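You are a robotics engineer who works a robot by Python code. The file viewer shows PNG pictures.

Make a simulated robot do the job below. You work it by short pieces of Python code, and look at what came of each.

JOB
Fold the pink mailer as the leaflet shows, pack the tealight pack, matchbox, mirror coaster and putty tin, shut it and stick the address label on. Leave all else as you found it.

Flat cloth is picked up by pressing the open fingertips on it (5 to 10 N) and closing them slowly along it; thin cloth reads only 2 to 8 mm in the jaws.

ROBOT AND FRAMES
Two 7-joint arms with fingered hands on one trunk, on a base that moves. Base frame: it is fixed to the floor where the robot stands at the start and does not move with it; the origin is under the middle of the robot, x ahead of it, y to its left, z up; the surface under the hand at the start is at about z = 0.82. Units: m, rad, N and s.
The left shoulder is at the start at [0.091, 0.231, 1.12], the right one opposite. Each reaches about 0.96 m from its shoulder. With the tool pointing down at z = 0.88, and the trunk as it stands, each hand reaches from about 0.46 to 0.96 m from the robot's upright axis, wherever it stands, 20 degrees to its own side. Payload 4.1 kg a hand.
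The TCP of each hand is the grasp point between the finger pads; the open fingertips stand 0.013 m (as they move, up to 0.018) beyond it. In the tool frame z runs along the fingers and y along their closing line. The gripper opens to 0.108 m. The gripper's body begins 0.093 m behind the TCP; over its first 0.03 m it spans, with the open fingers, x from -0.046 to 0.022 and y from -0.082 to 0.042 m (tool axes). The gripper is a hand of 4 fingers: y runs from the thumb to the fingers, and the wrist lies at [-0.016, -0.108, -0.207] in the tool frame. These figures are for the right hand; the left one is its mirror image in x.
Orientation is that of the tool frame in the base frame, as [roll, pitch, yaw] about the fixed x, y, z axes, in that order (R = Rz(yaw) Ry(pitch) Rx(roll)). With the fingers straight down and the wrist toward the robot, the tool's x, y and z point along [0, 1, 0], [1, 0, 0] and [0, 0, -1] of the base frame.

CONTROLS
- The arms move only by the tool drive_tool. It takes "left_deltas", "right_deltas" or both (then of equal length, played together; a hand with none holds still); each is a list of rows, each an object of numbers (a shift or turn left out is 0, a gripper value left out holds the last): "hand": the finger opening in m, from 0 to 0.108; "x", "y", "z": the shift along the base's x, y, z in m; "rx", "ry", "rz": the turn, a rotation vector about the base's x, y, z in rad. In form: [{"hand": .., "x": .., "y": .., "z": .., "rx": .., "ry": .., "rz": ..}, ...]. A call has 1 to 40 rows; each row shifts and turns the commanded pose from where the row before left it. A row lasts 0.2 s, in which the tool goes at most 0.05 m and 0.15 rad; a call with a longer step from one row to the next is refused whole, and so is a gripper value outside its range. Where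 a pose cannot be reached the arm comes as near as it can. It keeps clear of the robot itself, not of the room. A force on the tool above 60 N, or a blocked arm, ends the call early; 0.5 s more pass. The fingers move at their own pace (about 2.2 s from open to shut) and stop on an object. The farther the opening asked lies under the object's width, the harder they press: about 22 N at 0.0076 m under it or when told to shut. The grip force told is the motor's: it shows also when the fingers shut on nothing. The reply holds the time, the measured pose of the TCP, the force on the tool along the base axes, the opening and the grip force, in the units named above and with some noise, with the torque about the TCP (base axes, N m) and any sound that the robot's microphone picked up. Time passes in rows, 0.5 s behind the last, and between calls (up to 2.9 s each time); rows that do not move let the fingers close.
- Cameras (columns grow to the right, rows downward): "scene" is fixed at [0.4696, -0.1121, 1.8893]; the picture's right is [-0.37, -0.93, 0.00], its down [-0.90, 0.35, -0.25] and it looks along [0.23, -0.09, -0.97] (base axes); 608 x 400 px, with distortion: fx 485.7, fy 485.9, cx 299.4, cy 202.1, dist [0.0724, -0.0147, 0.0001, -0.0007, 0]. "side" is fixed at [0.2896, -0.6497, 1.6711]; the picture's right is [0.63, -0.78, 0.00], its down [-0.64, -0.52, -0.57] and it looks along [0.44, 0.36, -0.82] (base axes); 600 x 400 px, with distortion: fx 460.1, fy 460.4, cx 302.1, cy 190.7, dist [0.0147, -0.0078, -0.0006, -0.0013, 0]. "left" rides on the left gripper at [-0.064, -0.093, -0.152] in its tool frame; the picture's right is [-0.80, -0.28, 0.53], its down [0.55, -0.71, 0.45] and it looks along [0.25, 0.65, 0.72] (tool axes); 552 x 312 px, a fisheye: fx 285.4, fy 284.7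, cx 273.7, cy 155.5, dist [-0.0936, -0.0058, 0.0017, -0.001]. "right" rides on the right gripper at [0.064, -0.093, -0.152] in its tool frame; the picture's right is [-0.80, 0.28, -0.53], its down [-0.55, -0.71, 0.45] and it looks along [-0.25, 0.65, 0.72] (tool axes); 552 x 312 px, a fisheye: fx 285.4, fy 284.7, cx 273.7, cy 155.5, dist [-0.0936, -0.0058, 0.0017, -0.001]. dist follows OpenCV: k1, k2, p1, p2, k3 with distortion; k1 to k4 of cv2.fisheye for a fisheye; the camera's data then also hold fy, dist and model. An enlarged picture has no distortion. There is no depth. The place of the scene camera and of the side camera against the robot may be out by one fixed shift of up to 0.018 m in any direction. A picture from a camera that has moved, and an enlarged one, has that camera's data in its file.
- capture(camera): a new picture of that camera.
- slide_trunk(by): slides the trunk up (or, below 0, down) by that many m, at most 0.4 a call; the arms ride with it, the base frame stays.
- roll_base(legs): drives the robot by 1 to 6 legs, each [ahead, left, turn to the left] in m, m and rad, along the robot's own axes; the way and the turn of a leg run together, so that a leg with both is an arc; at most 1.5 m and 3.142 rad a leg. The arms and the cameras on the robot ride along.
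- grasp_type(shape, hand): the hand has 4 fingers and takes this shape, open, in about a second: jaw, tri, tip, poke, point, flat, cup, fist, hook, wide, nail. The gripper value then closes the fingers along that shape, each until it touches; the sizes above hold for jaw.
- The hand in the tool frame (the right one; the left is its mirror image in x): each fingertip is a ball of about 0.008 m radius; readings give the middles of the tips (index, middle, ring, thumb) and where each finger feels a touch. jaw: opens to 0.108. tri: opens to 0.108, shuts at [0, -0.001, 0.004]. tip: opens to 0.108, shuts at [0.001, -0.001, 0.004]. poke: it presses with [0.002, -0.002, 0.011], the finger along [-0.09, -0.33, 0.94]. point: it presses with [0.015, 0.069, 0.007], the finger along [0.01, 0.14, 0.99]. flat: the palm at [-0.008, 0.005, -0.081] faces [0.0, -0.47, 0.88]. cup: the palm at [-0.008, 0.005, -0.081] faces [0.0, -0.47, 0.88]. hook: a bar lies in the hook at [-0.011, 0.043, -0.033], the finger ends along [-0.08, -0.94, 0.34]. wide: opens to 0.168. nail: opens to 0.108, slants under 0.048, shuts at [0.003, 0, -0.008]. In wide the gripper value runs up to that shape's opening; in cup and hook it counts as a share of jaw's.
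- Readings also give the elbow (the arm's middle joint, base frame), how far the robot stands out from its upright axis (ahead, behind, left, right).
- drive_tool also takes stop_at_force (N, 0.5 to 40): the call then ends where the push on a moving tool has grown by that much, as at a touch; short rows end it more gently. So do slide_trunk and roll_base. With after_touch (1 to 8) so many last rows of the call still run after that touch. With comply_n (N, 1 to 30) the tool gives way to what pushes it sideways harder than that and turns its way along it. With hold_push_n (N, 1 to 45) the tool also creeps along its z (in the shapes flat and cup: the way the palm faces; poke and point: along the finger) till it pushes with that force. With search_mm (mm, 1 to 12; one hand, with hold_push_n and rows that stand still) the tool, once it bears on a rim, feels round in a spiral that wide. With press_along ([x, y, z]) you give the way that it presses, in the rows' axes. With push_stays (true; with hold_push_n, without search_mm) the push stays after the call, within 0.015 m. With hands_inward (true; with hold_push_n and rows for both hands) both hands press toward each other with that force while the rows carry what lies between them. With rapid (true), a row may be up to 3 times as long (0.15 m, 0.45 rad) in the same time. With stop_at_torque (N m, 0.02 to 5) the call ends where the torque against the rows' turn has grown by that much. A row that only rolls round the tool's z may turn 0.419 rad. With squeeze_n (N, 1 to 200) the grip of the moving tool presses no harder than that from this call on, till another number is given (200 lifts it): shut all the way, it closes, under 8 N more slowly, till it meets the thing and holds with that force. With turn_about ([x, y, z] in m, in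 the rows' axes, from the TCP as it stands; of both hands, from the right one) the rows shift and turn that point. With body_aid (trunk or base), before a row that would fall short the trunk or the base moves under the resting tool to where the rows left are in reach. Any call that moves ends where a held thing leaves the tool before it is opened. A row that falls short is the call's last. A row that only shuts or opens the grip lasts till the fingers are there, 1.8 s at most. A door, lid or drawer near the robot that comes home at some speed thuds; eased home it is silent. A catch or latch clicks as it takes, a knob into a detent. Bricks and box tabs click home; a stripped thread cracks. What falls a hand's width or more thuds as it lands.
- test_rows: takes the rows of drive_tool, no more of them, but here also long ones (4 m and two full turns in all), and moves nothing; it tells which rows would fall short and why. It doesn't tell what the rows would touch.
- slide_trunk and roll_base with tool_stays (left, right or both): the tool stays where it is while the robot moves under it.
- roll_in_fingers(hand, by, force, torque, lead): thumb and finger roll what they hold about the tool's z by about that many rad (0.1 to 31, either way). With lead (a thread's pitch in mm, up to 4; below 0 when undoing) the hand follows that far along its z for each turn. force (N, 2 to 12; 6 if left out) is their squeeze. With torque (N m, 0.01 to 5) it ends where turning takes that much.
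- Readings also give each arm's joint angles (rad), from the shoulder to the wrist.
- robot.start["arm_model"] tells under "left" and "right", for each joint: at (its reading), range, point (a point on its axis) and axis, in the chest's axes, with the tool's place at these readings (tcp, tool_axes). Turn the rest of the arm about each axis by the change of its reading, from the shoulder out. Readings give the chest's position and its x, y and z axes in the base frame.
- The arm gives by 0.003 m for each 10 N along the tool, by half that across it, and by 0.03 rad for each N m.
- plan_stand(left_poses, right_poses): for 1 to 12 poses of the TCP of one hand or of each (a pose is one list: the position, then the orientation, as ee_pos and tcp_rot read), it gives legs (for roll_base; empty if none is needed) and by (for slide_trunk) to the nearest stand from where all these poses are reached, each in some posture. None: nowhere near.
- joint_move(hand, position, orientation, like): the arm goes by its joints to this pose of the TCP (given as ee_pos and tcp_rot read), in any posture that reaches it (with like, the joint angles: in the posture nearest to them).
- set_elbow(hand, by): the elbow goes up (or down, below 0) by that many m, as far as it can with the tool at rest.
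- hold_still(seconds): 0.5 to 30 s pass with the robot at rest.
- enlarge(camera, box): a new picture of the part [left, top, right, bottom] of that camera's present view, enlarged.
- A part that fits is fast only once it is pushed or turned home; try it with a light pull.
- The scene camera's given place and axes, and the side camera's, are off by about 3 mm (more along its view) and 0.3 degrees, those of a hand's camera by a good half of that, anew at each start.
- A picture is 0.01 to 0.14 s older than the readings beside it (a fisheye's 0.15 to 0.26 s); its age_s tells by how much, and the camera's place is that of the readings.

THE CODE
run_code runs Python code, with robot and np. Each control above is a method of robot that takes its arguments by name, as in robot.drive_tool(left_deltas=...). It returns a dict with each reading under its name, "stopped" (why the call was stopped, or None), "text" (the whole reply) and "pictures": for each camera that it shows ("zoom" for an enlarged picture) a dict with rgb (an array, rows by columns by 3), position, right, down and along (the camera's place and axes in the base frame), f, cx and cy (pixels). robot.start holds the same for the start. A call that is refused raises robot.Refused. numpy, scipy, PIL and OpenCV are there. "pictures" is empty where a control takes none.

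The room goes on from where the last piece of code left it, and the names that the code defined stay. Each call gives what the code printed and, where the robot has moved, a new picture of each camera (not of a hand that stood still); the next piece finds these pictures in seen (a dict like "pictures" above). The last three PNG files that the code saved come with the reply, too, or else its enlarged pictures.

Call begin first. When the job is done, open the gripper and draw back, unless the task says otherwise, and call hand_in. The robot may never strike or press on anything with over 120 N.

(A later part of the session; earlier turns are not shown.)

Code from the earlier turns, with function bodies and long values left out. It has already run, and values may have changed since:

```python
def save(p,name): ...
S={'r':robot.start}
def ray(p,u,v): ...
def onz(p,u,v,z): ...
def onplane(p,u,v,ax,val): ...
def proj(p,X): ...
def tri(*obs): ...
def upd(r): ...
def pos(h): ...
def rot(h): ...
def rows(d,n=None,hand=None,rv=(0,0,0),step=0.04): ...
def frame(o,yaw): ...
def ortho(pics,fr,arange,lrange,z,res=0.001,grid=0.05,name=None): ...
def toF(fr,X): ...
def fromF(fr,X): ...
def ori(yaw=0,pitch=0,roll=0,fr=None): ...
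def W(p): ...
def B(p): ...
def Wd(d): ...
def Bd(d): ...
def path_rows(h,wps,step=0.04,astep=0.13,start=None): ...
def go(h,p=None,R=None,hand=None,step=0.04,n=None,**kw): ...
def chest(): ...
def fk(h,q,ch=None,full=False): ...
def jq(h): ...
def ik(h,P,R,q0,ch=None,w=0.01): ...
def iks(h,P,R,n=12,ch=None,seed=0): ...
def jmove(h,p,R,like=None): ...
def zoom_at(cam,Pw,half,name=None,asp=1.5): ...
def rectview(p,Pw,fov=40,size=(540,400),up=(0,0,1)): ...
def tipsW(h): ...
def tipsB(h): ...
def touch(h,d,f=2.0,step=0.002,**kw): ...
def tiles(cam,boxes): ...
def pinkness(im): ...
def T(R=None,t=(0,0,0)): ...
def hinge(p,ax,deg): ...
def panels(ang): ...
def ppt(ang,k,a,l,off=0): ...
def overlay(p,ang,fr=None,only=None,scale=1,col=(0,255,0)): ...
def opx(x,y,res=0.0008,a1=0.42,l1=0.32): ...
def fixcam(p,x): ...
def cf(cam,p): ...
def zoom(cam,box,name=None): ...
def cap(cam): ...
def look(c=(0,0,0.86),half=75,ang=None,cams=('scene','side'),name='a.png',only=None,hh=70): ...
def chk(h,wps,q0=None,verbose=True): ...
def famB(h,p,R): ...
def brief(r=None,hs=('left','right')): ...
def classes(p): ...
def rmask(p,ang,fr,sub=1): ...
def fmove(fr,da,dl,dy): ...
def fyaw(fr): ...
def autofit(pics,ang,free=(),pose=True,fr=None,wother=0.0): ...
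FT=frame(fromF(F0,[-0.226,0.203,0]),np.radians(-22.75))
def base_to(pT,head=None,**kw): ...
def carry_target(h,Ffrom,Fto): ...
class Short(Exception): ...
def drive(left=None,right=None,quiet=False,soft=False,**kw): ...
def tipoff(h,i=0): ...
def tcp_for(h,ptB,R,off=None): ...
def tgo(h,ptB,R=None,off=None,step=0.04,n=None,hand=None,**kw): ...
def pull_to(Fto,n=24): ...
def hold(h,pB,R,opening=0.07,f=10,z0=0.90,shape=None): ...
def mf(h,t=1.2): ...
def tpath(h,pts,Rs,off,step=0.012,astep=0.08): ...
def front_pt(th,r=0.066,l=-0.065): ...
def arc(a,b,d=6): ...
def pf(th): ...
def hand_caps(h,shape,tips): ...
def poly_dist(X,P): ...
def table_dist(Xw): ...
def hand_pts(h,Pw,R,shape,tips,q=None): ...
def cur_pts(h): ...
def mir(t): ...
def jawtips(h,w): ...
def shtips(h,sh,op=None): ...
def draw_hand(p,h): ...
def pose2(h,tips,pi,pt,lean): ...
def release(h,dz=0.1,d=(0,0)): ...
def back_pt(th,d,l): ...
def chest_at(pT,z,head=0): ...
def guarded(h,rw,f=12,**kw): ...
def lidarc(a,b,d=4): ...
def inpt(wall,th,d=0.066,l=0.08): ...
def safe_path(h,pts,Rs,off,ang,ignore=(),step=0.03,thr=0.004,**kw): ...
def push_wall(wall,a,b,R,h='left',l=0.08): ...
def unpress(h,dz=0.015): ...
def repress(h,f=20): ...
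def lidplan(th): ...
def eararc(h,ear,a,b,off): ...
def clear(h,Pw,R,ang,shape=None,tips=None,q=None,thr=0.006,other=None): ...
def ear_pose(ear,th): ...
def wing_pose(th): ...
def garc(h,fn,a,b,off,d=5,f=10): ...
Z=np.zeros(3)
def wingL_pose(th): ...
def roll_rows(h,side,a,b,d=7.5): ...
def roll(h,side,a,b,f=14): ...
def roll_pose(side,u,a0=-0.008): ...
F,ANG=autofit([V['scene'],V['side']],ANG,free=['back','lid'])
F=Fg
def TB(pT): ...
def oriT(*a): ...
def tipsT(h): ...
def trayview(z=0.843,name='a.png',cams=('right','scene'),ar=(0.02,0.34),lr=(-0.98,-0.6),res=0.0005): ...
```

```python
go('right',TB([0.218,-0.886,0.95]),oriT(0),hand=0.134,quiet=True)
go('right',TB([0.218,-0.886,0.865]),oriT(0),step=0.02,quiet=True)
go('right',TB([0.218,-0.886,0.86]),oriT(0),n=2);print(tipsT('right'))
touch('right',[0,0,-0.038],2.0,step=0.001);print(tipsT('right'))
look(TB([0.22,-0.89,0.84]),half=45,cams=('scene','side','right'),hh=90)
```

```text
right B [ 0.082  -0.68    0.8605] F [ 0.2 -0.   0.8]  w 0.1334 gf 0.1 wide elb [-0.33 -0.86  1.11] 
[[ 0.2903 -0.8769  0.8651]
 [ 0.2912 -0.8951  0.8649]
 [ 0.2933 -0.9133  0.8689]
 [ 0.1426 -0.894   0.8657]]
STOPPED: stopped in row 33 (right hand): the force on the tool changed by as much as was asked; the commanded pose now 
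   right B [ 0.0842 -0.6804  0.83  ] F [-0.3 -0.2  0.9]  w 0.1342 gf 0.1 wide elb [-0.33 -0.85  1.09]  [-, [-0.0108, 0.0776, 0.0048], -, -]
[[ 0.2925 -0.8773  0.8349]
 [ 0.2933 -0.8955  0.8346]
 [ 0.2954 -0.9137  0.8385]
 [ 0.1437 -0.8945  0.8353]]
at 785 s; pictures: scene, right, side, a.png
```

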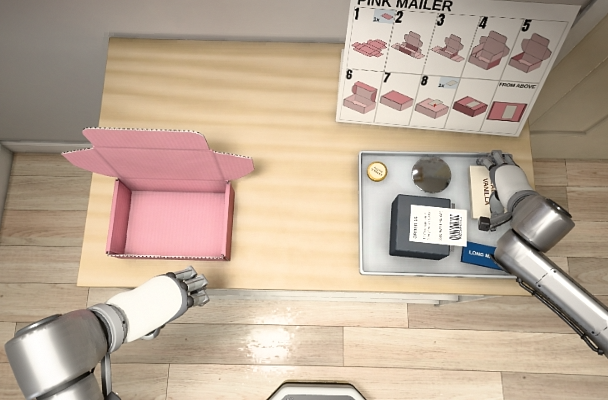

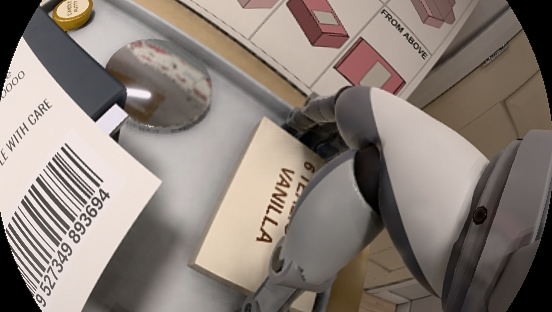

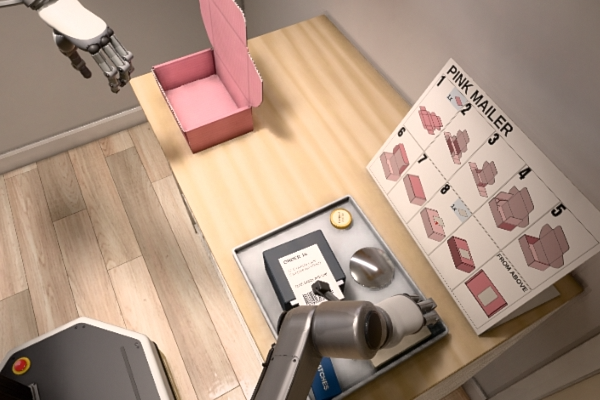

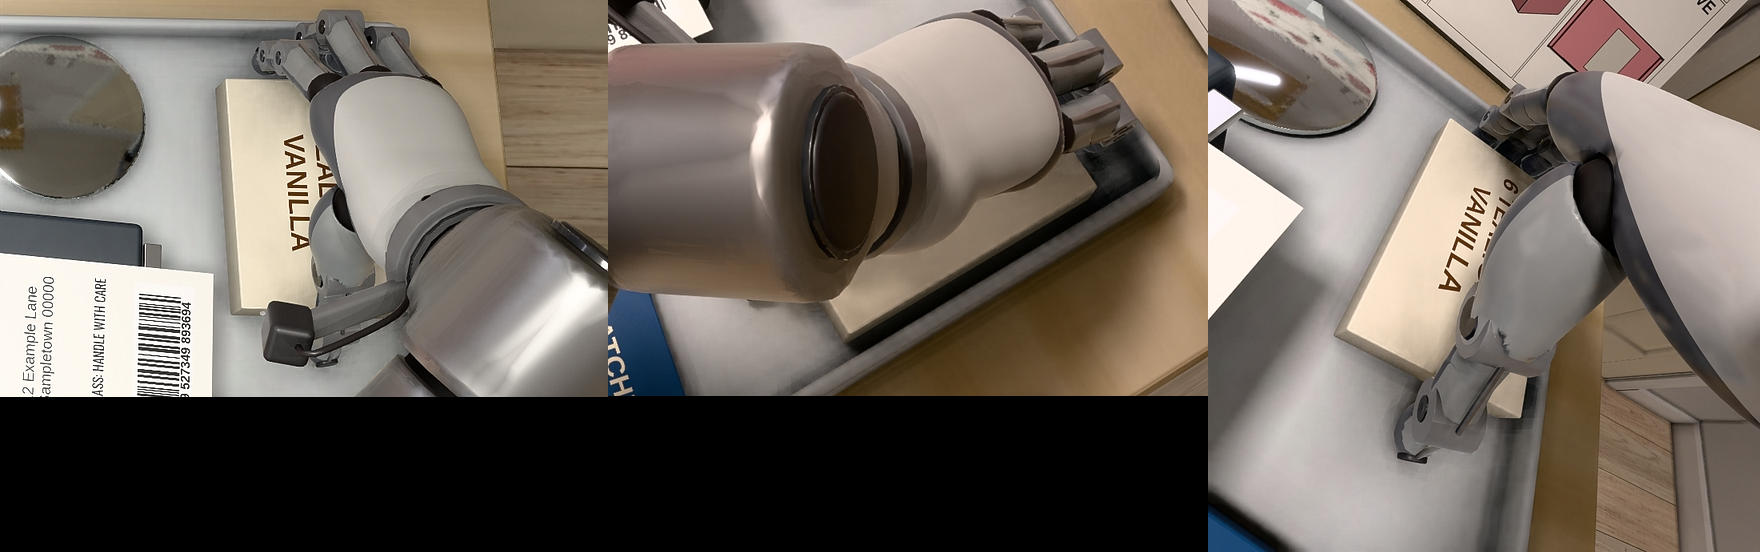

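```python
r=drive(right=[{'hand':0.127,'z':0.002},{'hand':0.120,'z':0.002},{'hand':0.108},{'x':0.},{'x':0.},{'x':0.}],squeeze_n=14);print(tipsT('right'))
r=drive(right=rows([0,0,0.01],n=3)+rows([0,0,0.025],n=3)+[{'x':0.}]*3,soft=True)
look(TB([0.22,-0.89,0.86]),half=45,cams=('scene','side','right'),hh=90)
```

```text
right B [ 0.083  -0.6799  0.8349] F [-1.7  0.2  2.9] [-0.7 -0.3  2.9] w 0.1191 gf 13.6 wide elb [-0.33 -0.85  1.09]  [[0.0087, 0.0594, -0.0077], [-0.0098, 0.0639, 0.0055], [-0.0268, 0.0609, -0.0017], [-0.0066, -0.058, -0.0049]]
[[ 0.285  -0.8766  0.8339]
 [ 0.2846 -0.895   0.8347]
 [ 0.2838 -0.9121  0.8378]
 [ 0.1542 -0.8927  0.8354]]
   right B [ 0.0836 -0.6798  0.8685] F [ 0.5  0.1 -1.4] [-0.4 -0.2 -1.1] w 0.1182 gf 14.0 wide elb [-0.33 -0.85  1.11]  [[0.0097, 0.0592, -0.0071], [-0.0106, 0.0604, 0.0005], [-0.0263, 0.0599, -0.002], [-0.0069, -0.0588, -0.0047]]
at 789 s; pictures: scene, right, side, a.png
```

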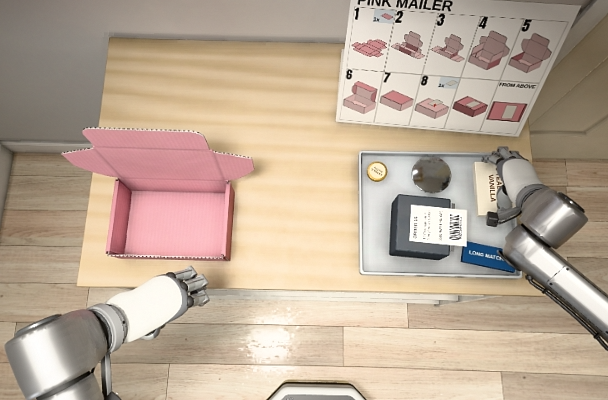

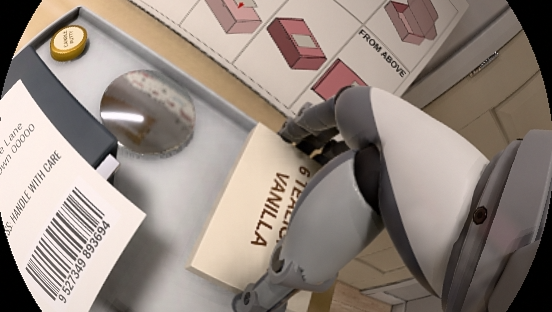

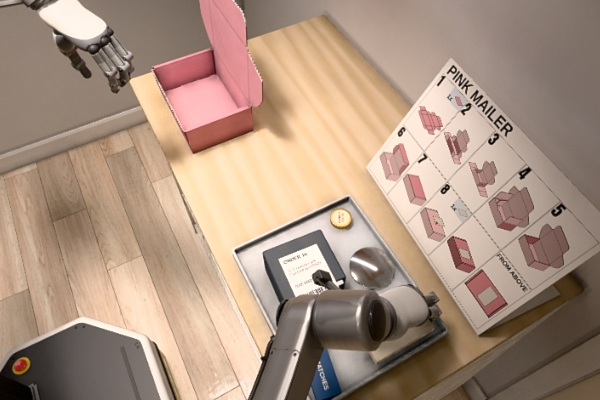

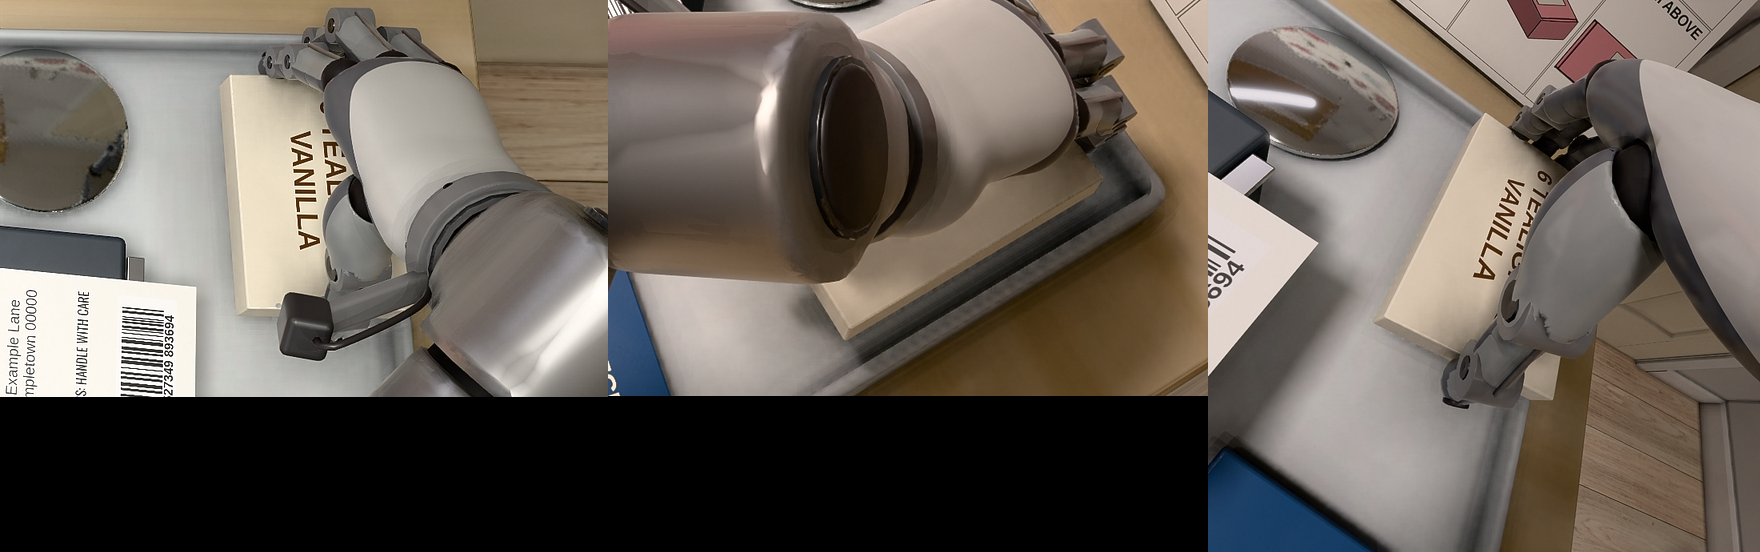

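```python
drive(right=path_rows('right',[(fromF(FT,[0.20,-0.886,0.96]),oriT(0)),(fromF(FT,[0.17,-0.485,0.96]),oriT(0)),(fromF(FT,[0.17,-0.485,0.85]),oriT(0))],step=0.025))
touch('right',[0,0,-0.03],2.0,step=0.001);print(tipsT('right'))
drive(right=[{'hand':0.126},{'hand':0.14},{'x':0.},{'x':0.}]);drive(right=rows([0,0,0.13],n=6),quiet=True)
upd(robot.grasp_type(shape='jaw',hand='right'))
go('right',TB([0.14,-0.62,1.02]),oriT(60),quiet=True)
o=ortho([zoom('scene',[270,150,370,270])],FT,(0.06,0.30),(-0.60,-0.38),0.838,res=0.0005,grid=0.02);o2=ortho([cap('right')],FT,(0.06,0.30),(-0.60,-0.38),0.838,res=0.0005,grid=0.02);save(np.hstack([o,o2]),'a.png')
```

```text
right B [ 0.036  -0.2804  0.8497] F [-0.4 -1.  -0.9]  w 0.1181 gf 13.7 wide elb [-0.22 -0.61  1.06]  [[0.0092, 0.0602, -0.0057], [-0.0103, 0.0599, 0.0012], [-0.0268, 0.0604, -0.0023], [-0.0073, -0.0578, -0.0046]]
STOPPED: stopped in row 22 (right hand): the force on the tool changed by as much as was asked; the commanded pose now 
   right B [ 0.0354 -0.2812  0.8298] F [0.  0.4 0.3]  w 0.1182 gf 14.3 wide elb [-0.23 -0.61  1.05]  [[0.0102, 0.0601, -0.0074], [-0.0089, 0.0599, 0.0014], [-0.0268, 0.0598, -0.0029], [-0.0064, -0.059, -0.0049]]
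[[ 0.2374 -0.4774  0.8287]
 [ 0.237  -0.495   0.8284]
 [ 0.2357 -0.5131  0.8306]
 [ 0.1066 -0.4945  0.8304]]
   right B [ 0.0353 -0.2813  0.8297] F [-0.1  0.9  0.6] [0. 0. 0.] w 0.1388 gf 0.1 wide elb [-0.23 -0.61  1.05]
at 808 s; pictures: scene, right, side, a.png
```

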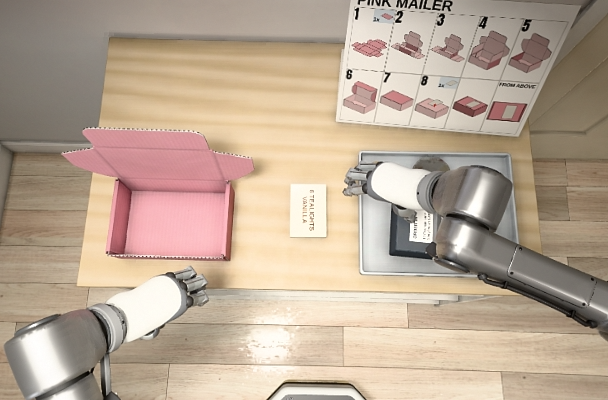

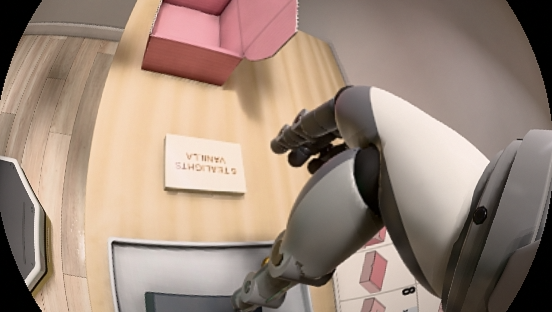

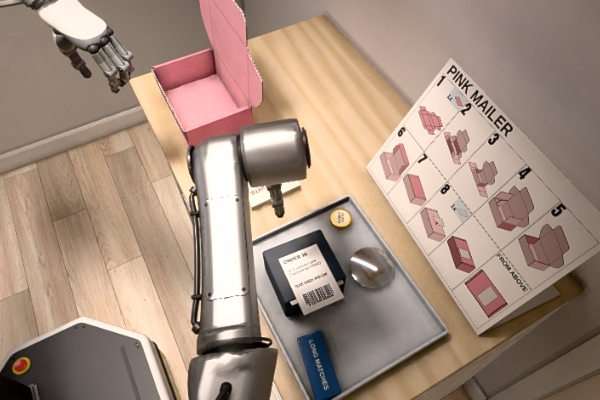

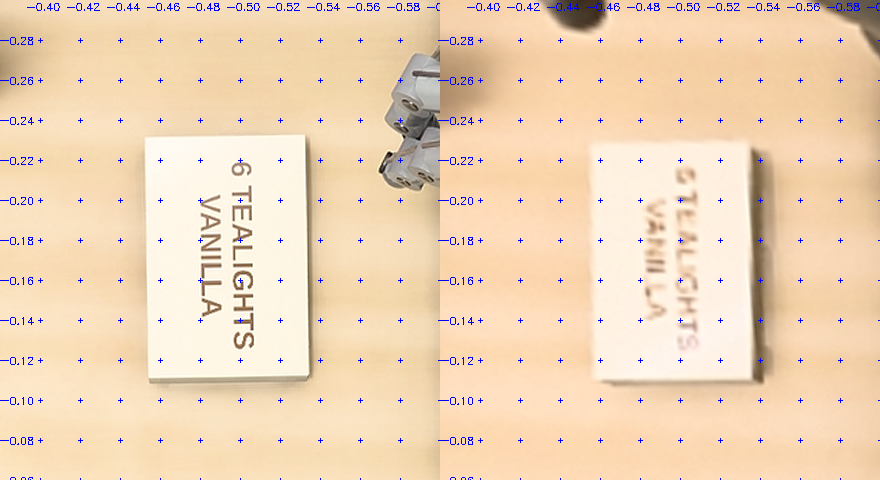

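```python
go('right',TB([0.10,-0.62,1.02]),oriT(70),quiet=True)
base_to((-0.47,-0.38))
def boxview(z=0.902,name='a.png',cams=('scene',),res=0.0004):
    ims=[]
    for c in cams:
        ps=[zoom_at(c,W([0,0,0.87]),58)] if c in('scene','side') else [cap(c),zoom_at(c,W([0,0,0.87]),90)]
        ims.append(ortho(ps,F,(-0.11,0.11),(-0.15,0.15),z,res=res,grid=0.02))
    save(np.hstack(ims),name)
go('right',TB([0.163,-0.494,0.93]),oriT(91),hand=0.1,quiet=True)
boxview(cams=('scene','right'))
o=ortho([zoom('scene',[270,150,370,270])],FT,(0.06,0.30),(-0.60,-0.38),0.838,res=0.0005,grid=0.02);o2=ortho([cap('right')],FT,(0.06,0.30),(-0.60,-0.38),0.838,res=0.0005,grid=0.02);save(np.hstack([o,o2]),'b.png')
```

```text
left B [-0.144   0.0947  1.0667] F [0.4 0.4 0.5]  w 0.0544 gf 0.0 jaw elb [-0.41  0.43  1.14] 
   right B [ 0.0157 -0.2417  1.0205] F [ 0.4 -0.7  0.3]  w 0.1029 gf 0.0 jaw elb [-0.21 -0.63  1.18] 
base in table frame [-0.4714 -0.37    0.    ] 0.1754628718455642
at 813 s; pictures: scene, right, left, side, a.png, b.png
```

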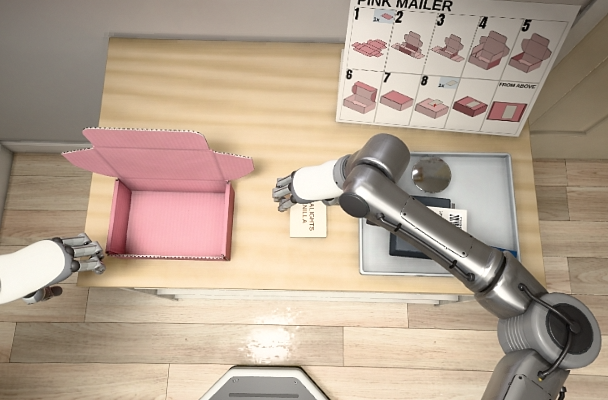

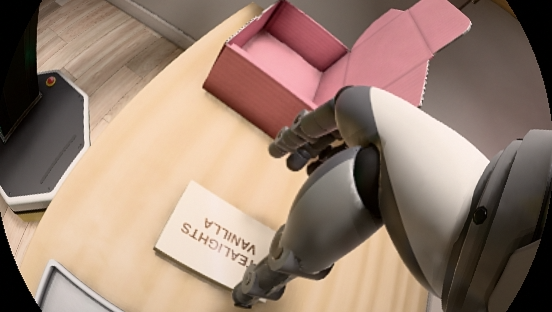

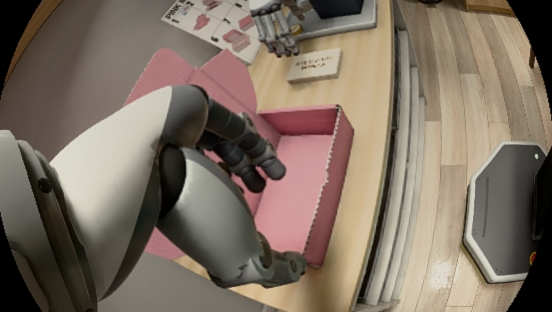

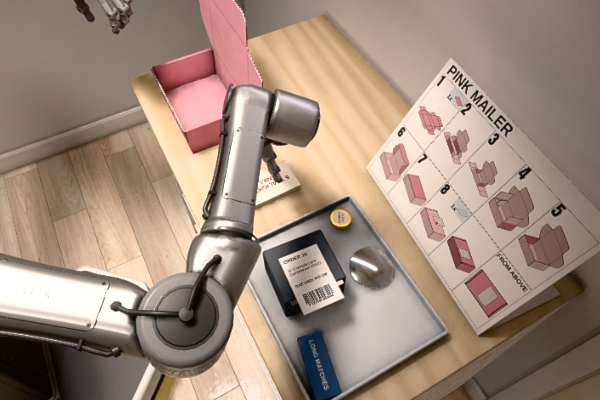

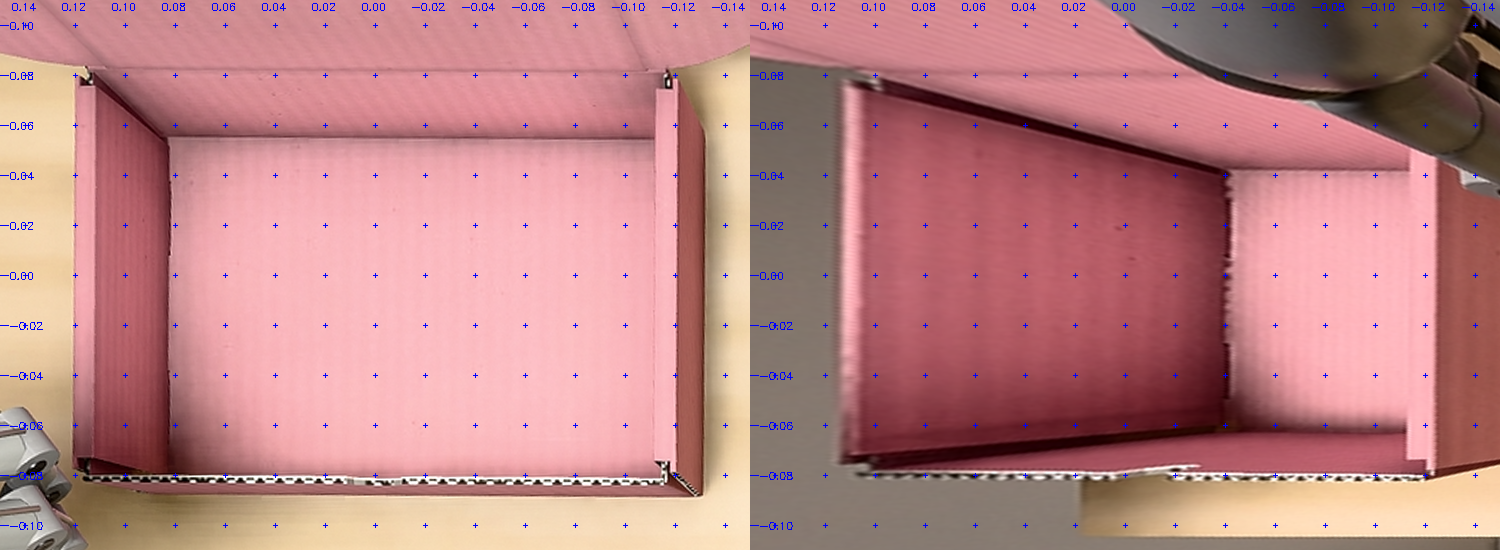

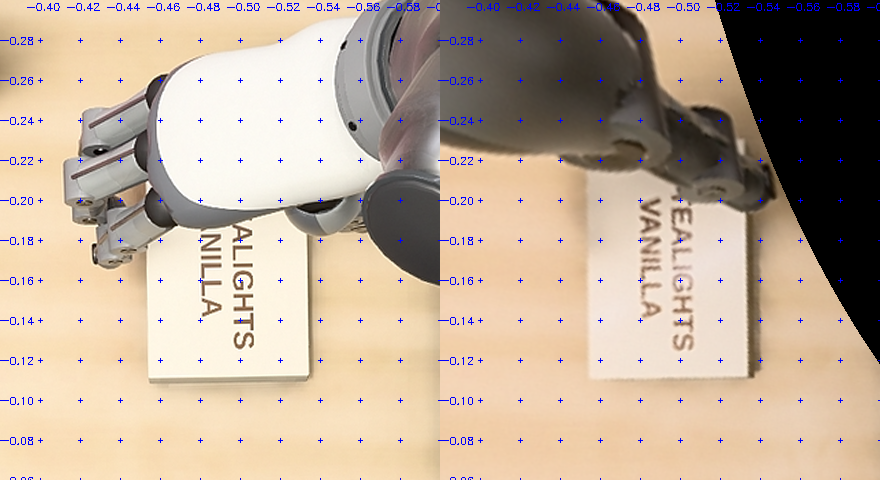

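```python
go('right',TB([0.163,-0.494,0.852]),oriT(91),step=0.02,quiet=True)
touch('right',[0,0,-0.024],2.0,step=0.001);print(tipsT('right'))
drive(right=[{'z':0.002},{'hand':0.066},{'x':0.},{'x':0.},{'x':0.}],squeeze_n=12);print(tipsT('right'))
drive(right=rows([0,0,0.01],n=3)+rows([0,0,0.11],n=6)+[{'x':0.}]*3)
Rp=ori(89.7)
drive(right=path_rows('right',[(W([0.0,-0.038,0.955]),Rp)],step=0.025))
print(clear('right',W([0.0,-0.038,0.837]),Rp,ANG,tips=jawtips('right',0.092),q=ik('right',W([0.0,-0.038,0.837]),Rp,jq('right'))[0],thr=0.015))
look((0,-0.03,0.92),half=60,cams=('scene','left','right'),hh=90)
```

```text
STOPPED: stopped in row 22 (right hand): the force on the tool changed by as much as was asked; the commanded pose now 
   right B [ 0.0278 -0.2895  0.8333] F [-0.6 -0.   0.5]  w 0.102 gf 0.1 jaw elb [-0.22 -0.61  1.1 ]  [-, [-0.0141, 0.0591, 0.0127], -, -]
[[ 0.1542 -0.437   0.8289]
 [ 0.1717 -0.4371  0.8294]
 [ 0.1885 -0.4357  0.8338]
 [ 0.1704 -0.5523  0.8311]]
   right B [ 0.0304 -0.2886  0.8352] F [-0.6 -0.5  0.7] [-0.3  0.1  0.1] w 0.0778 gf 12.4 jaw elb [-0.22 -0.61  1.1 ]  [[0.0084, 0.0373, 0.0051], [-0.0096, 0.0385, 0.0043], [-0.0279, 0.0368, -0.0004], [-0.0043, -0.0421, 0.0033]]
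[[ 0.1563 -0.4509  0.8303]
 [ 0.1747 -0.4503  0.8311]
 [ 0.1929 -0.45    0.8347]
 [ 0.1711 -0.5418  0.8323]]
   right B [ 0.0301 -0.2884  0.9551] F [-0.7  0.3 -1.4] [-0.1  0.2 -0.8] w 0.078 gf 11.8 jaw elb [-0.21 -0.63  1.15]  [[0.0085, 0.038, 0.005], [-0.0093, 0.0377, 0.0047], [-0.029, 0.0369, 0.0002], [-0.0046, -0.0419, 0.0036]]
   right B [-0.0026 -0.037   0.954 ] F [-1.  -0.4 -0.7]  w 0.078 gf 12.5 jaw elb [-0.14 -0.45  1.15]  [[0.0089, 0.0384, 0.0054], [-0.0104, 0.0368, 0.0044], [-0.0276, 0.0368, -0.0007], [-0.0045, -0.0413, 0.003]]
{'f0/base': 1, 'f0/table': 4, 'f1/base': 1, 'f1/table': 4, 'f2/base': 5, 'f2/table': 8, 'thumb0/feR': 13, 'thumb0/beR': 11, 'thumb0/outR': 14, 'thumb0/ridR': 11, 'thumb0/inR': 8, 'thumb/base': 3, 'thumb/feR': 14, 'thumb/beR': 13, 'thumb/outR': 15, 'thumb/inR': 9, 'thumb/table': 6}
at 827 s; pictures: scene, right, side, a.png
```

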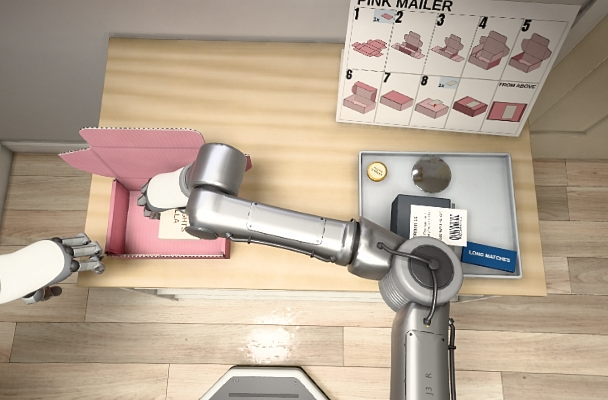

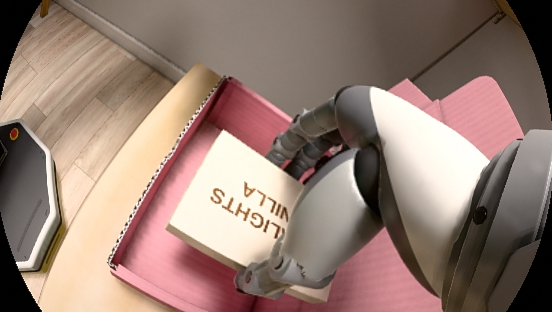

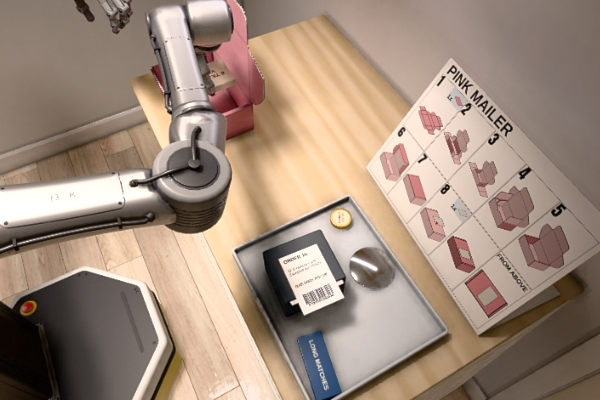

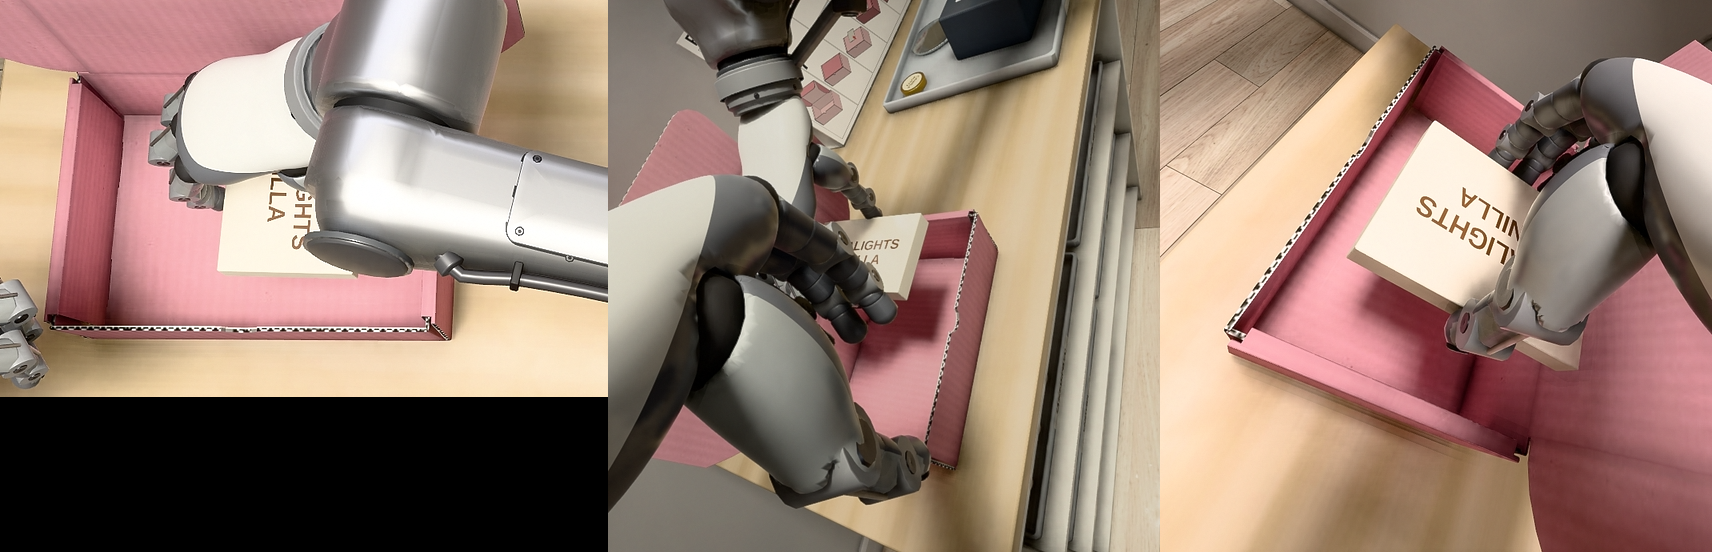

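```python
boxview(cams=('scene','right'))
```

```text
at 827 s; pictures: a.png
```

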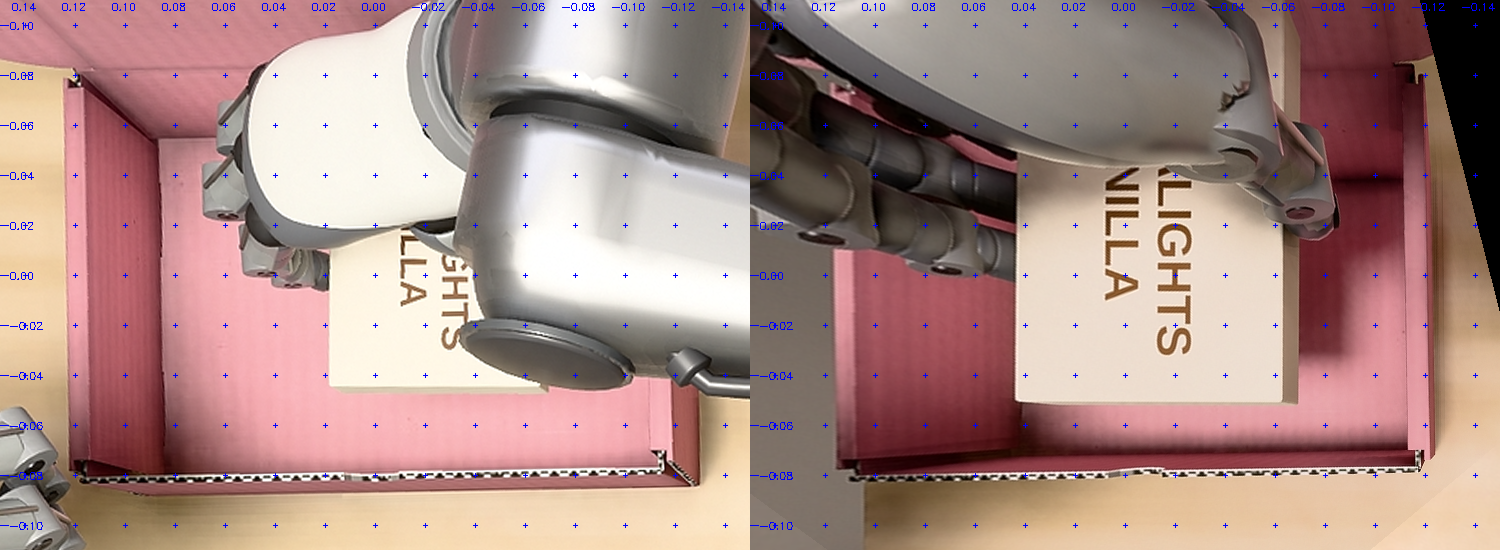

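```python
F=fmove(F,0.0015,0.002,1.0)
Rp=ori(90)
drive(right=path_rows('right',[(W([-0.001,-0.040,0.95]),Rp,None,2)]),quiet=True)
guarded('right',path_rows('right',[(W([-0.001,-0.040,0.85]),Rp)],step=0.01),f=3)
touch('right',[0,0,-0.02],2.0,step=0.001);print(tipsB('right'))
drive(right=[{'hand':0.085},{'hand':0.09},{'x':0.},{'x':0.}]);drive(right=rows([0,0,0.02],n=3)+rows(Wd([-0.01,0,0.11]),n=6),quiet=True)
drive(right=path_rows('right',[(W([-0.03,-0.30,1.0]),ori(80))]),quiet=True)
boxview(z=0.84,cams=('scene',))
```

```text
STOPPED: stopped in row 16 (right hand): the force on the tool changed by as much as was asked; the commanded pose now 
   right B [-0.0028 -0.0408  0.8371] F [ 0.4 -0.7 -0.5]  w 0.0779 gf 12.2 jaw elb [-0.18 -0.44  1.08]  [[0.0094, 0.0373, 0.0043], [-0.0101, 0.037, 0.0036], [-0.0283, 0.0376, -0.0003], [-0.0055, -0.0427, 0.0028]]
[[-0.0125  0.0022  0.832 ]
 [ 0.007   0.0024  0.833 ]
 [ 0.0253  0.0024  0.8366]
 [ 0.0022 -0.089   0.8341]]
   right B [-0.0036 -0.0411  0.8374] F [-0.3  0.1  0.5] [0.3 0.1 0.1] w 0.0926 gf 0.0 jaw elb [-0.17 -0.44  1.08]
at 843 s; pictures: scene, right, side, a.png
```

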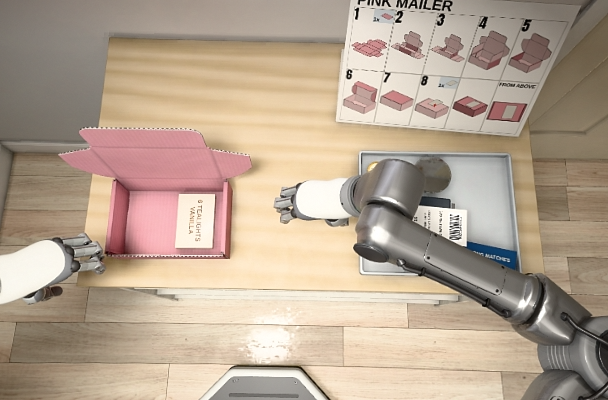

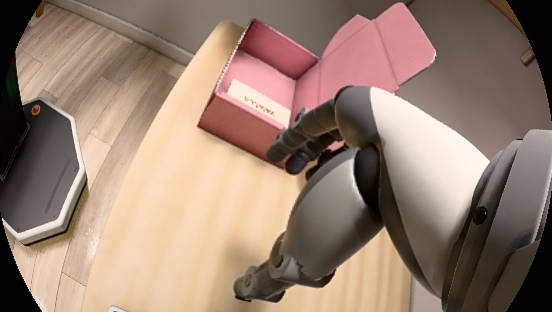

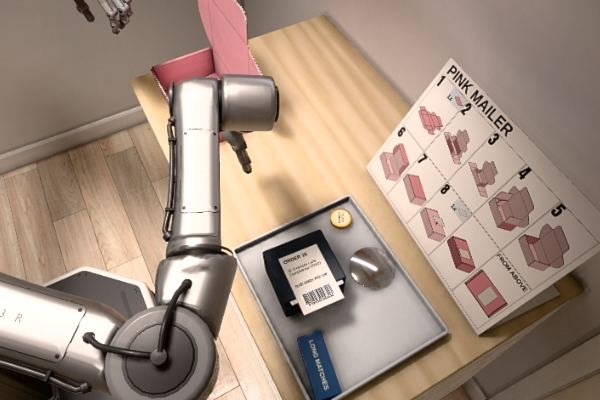

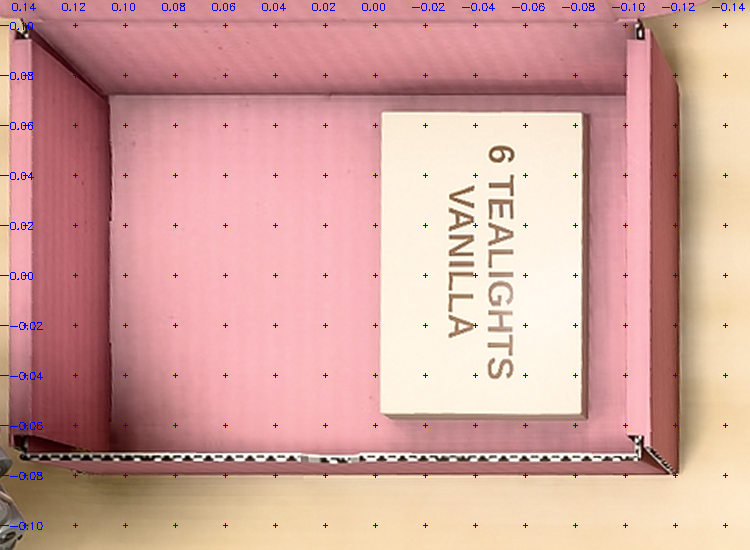

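```python
Rm=oriT(-11);Pm=[0.087,-0.854]
chk('right',[(TB([Pm[0],Pm[1],z]),Rm) for z in(0.99,0.84)])
safe_path('right',[TB([0.12,-0.70,1.02]),TB([Pm[0],Pm[1]-0.01,1.0]),TB([Pm[0],Pm[1]-0.005,0.90])],[oriT(35),Rm,Rm],Z,ANG,step=0.035)
drive(right=[{'hand':0.056}]*2,quiet=True)
go('right',TB([Pm[0],Pm[1],0.875]),Rm,step=0.01);print(tipsT('right'))
ps=[cap('right'),zoom('right',[150,130,330,310])]
o=ortho(ps,FT,(0.02,0.16),(-0.96,-0.78),0.844,res=0.0003,grid=0.02);o2=ortho([zoom('scene',[440,215,530,285])],FT,(0.02,0.16),(-0.96,-0.78),0.844,res=0.0003,grid=0.02);save(np.hstack([o,o2]),'a.png')
```

```text
right [-0.0609 -0.65    0.99  ] q [ 0.3   1.61 -0.52  2.16  0.9  -0.98  1.11] err 0.000 margin 0.35 elbow [-0.48 -0.78  1.24]
right [-0.0609 -0.65    0.84  ] q [ 0.26  1.39 -0.77  1.99  0.53 -0.83  1.22] err 0.000 margin 0.53 elbow [-0.47 -0.77  1.15]
   right B [-0.0606 -0.6576  0.8985] F [-0.1 -0.  -0.3]  w 0.0927 gf 0.1 jaw elb [-0.47 -0.78  1.21] 
   right B [-0.0607 -0.6512  0.8757] F [ 0.3 -0.1  0. ]  w 0.0556 gf 0.1 jaw elb [-0.47 -0.78  1.2 ] 
[[ 0.1232 -0.8538  0.8708]
 [ 0.1209 -0.8723  0.8712]
 [ 0.1176 -0.89    0.8756]
 [ 0.0519 -0.8515  0.8731]]
at 850 s; pictures: scene, right, side, a.png
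```

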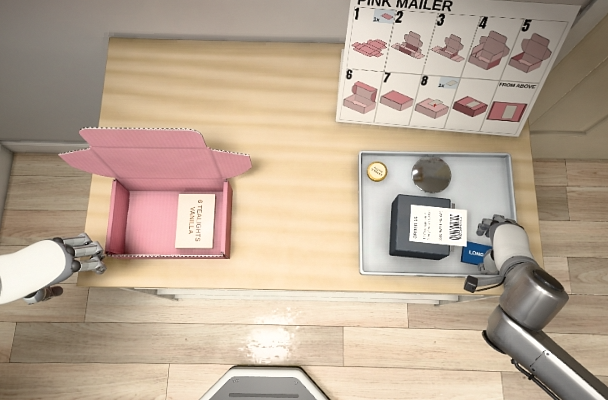

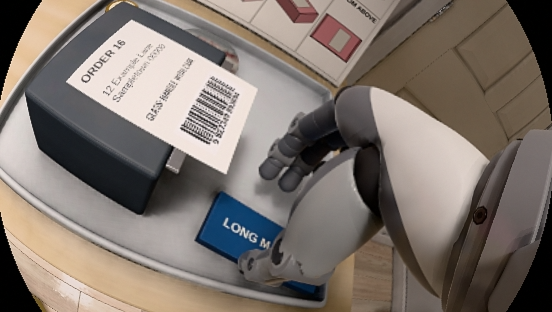

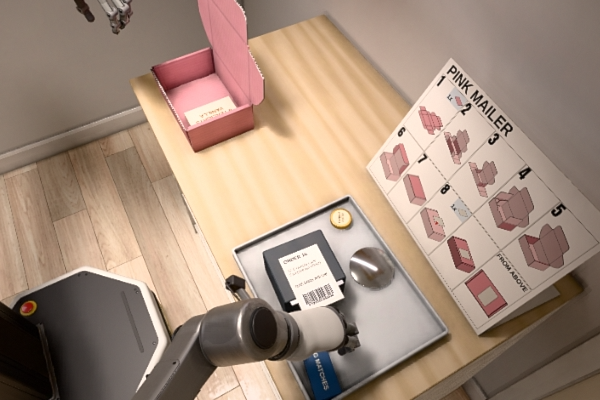

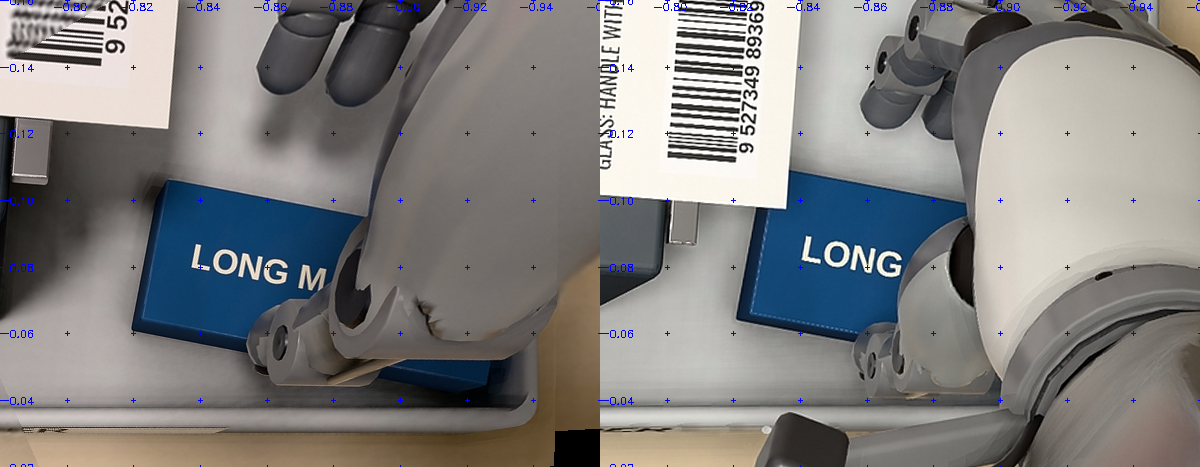

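```python
go('right',TB([0.0845,-0.853,0.865]),Rm,step=0.005,quiet=True)
touch('right',[0,0,-0.03],2.0,step=0.001);print(tipsT('right'))
if pos('right')[2]<0.843:
    drive(right=[{'z':0.0015},{'hand':0.03},{'x':0.},{'x':0.},{'x':0.}],squeeze_n=10);print(tipsT('right'))
    drive(right=rows(Wd([0.002,0.002,0.01]),n=4)+rows([0,0,0.02],n=3)+[{'x':0.}]*3,soft=True)
look(TB([0.08,-0.88,0.86]),half=40,cams=('scene','side','right'),hh=80)
```

```text
STOPPED: stopped in row 26 (right hand): the force on the tool changed by as much as was asked; the commanded pose now 
   right B [-0.0651 -0.6482  0.8433] F [ 1.3 -0.  -0.7]  w 0.0555 gf 0.0 jaw elb [-0.47 -0.77  1.17]  [-, -, -, [-0.0048, -0.0448, 0.0006]]
[[ 0.1187 -0.8509  0.8382]
 [ 0.1164 -0.8693  0.8388]
 [ 0.1131 -0.887   0.8434]
 [ 0.0477 -0.848   0.8415]]
at 857 s; pictures: scene, right, side, a.png
```

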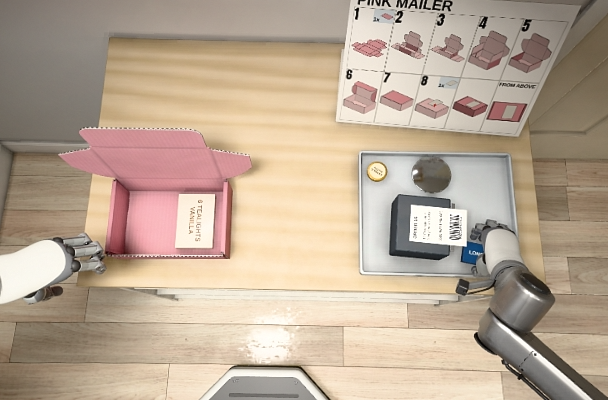

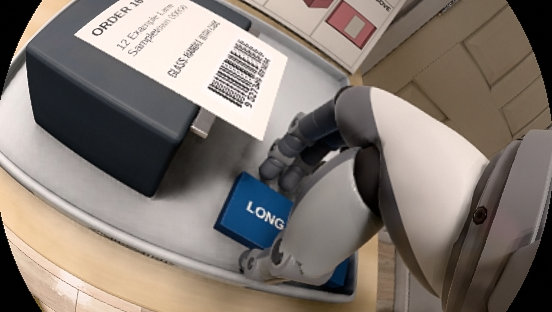

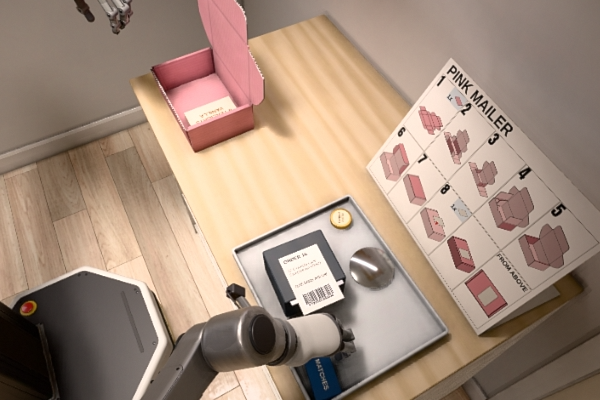

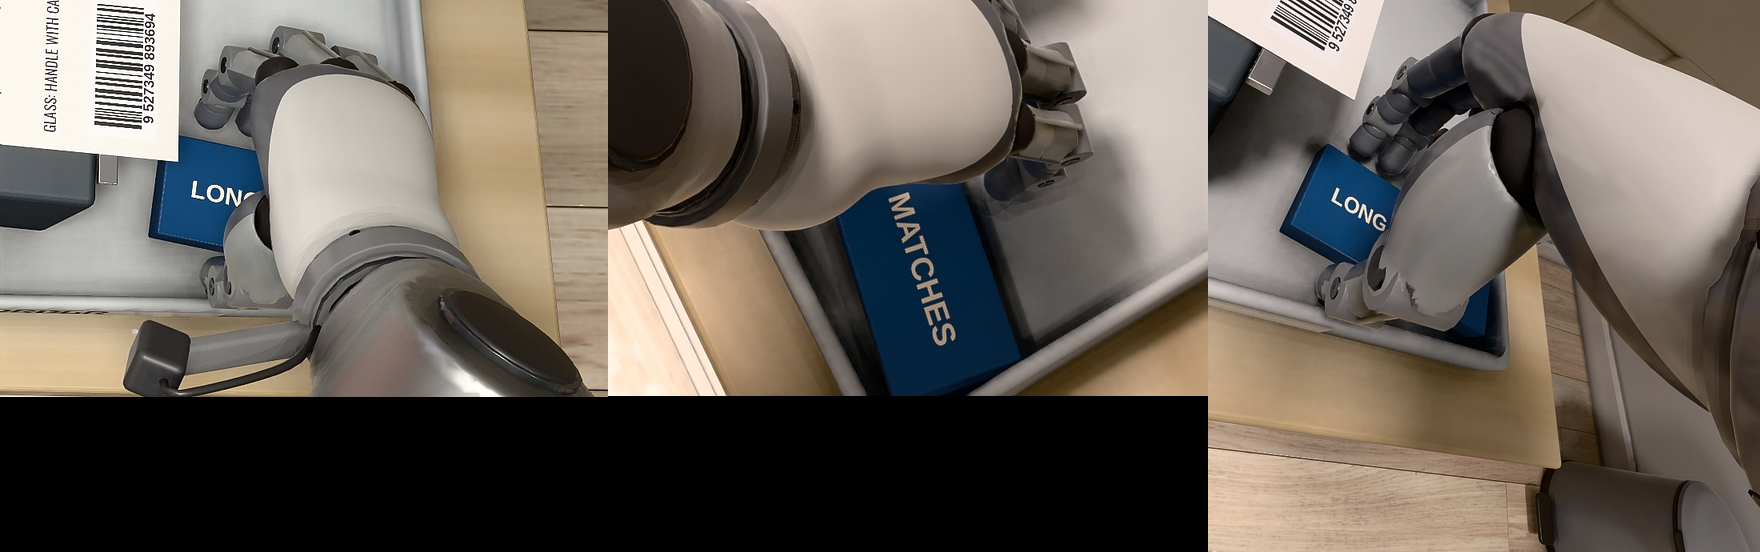

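```python
Rm=oriT(-11,2)
go('right',TB([0.088,-0.854,0.843]),Rm,n=3,quiet=True)
touch('right',[0,0,-0.008],2.0,step=0.001);print(tipsT('right'))
drive(right=[{'z':0.001},{'hand':0.03},{'x':0.},{'x':0.},{'x':0.}],squeeze_n=10);print(tipsT('right'))
drive(right=rows(Wd([0.002,0.002,0.01]),n=4)+rows([0,0,0.02],n=3)+[{'x':0.}]*3,soft=True)
look(TB([0.08,-0.88,0.86]),half=40,cams=('scene','side','right'),hh=80)
```

```text
STOPPED: stopped in row 4 (right hand): the force on the tool changed by as much as was asked; the commanded pose now l
   right B [-0.058  -0.6484  0.8394] F [-0.4 -0.7  0.3]  w 0.0558 gf 0.0 jaw elb [-0.47 -0.77  1.16] 
[[ 0.126  -0.851   0.8356]
 [ 0.1236 -0.8695  0.8362]
 [ 0.1202 -0.8872  0.8408]
 [ 0.0538 -0.8503  0.8349]]
   right B [-0.058  -0.6487  0.8396] F [-0.5  0.2  0.5] [-0.   0.3  0.2] w 0.0392 gf 10.0 jaw elb [-0.47 -0.77  1.16]  [[0.0088, 0.0206, 0.0037], [-0.0086, 0.0212, 0.0043], [-0.0272, 0.0205, 0.0017], [-0.0031, -0.0242, 0.0028]]
[[ 0.1164 -0.8485  0.8365]
 [ 0.1138 -0.8675  0.8362]
 [ 0.1098 -0.8854  0.8397]
 [ 0.059  -0.8496  0.8354]]
   right B [-0.0574 -0.6477  0.8715] F [-0.9  0.7 -0.1] [-0.2 -0.1 -0.2] w 0.0397 gf 10.3 jaw elb [-0.47 -0.78  1.18]  [[0.0093, 0.021, 0.0038], [-0.0089, 0.0203, 0.004], [-0.0272, 0.0207, 0.0028], [-0.0031, -0.0238, 0.003]]
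at 864 s; pictures: scene, right, side, a.png
```

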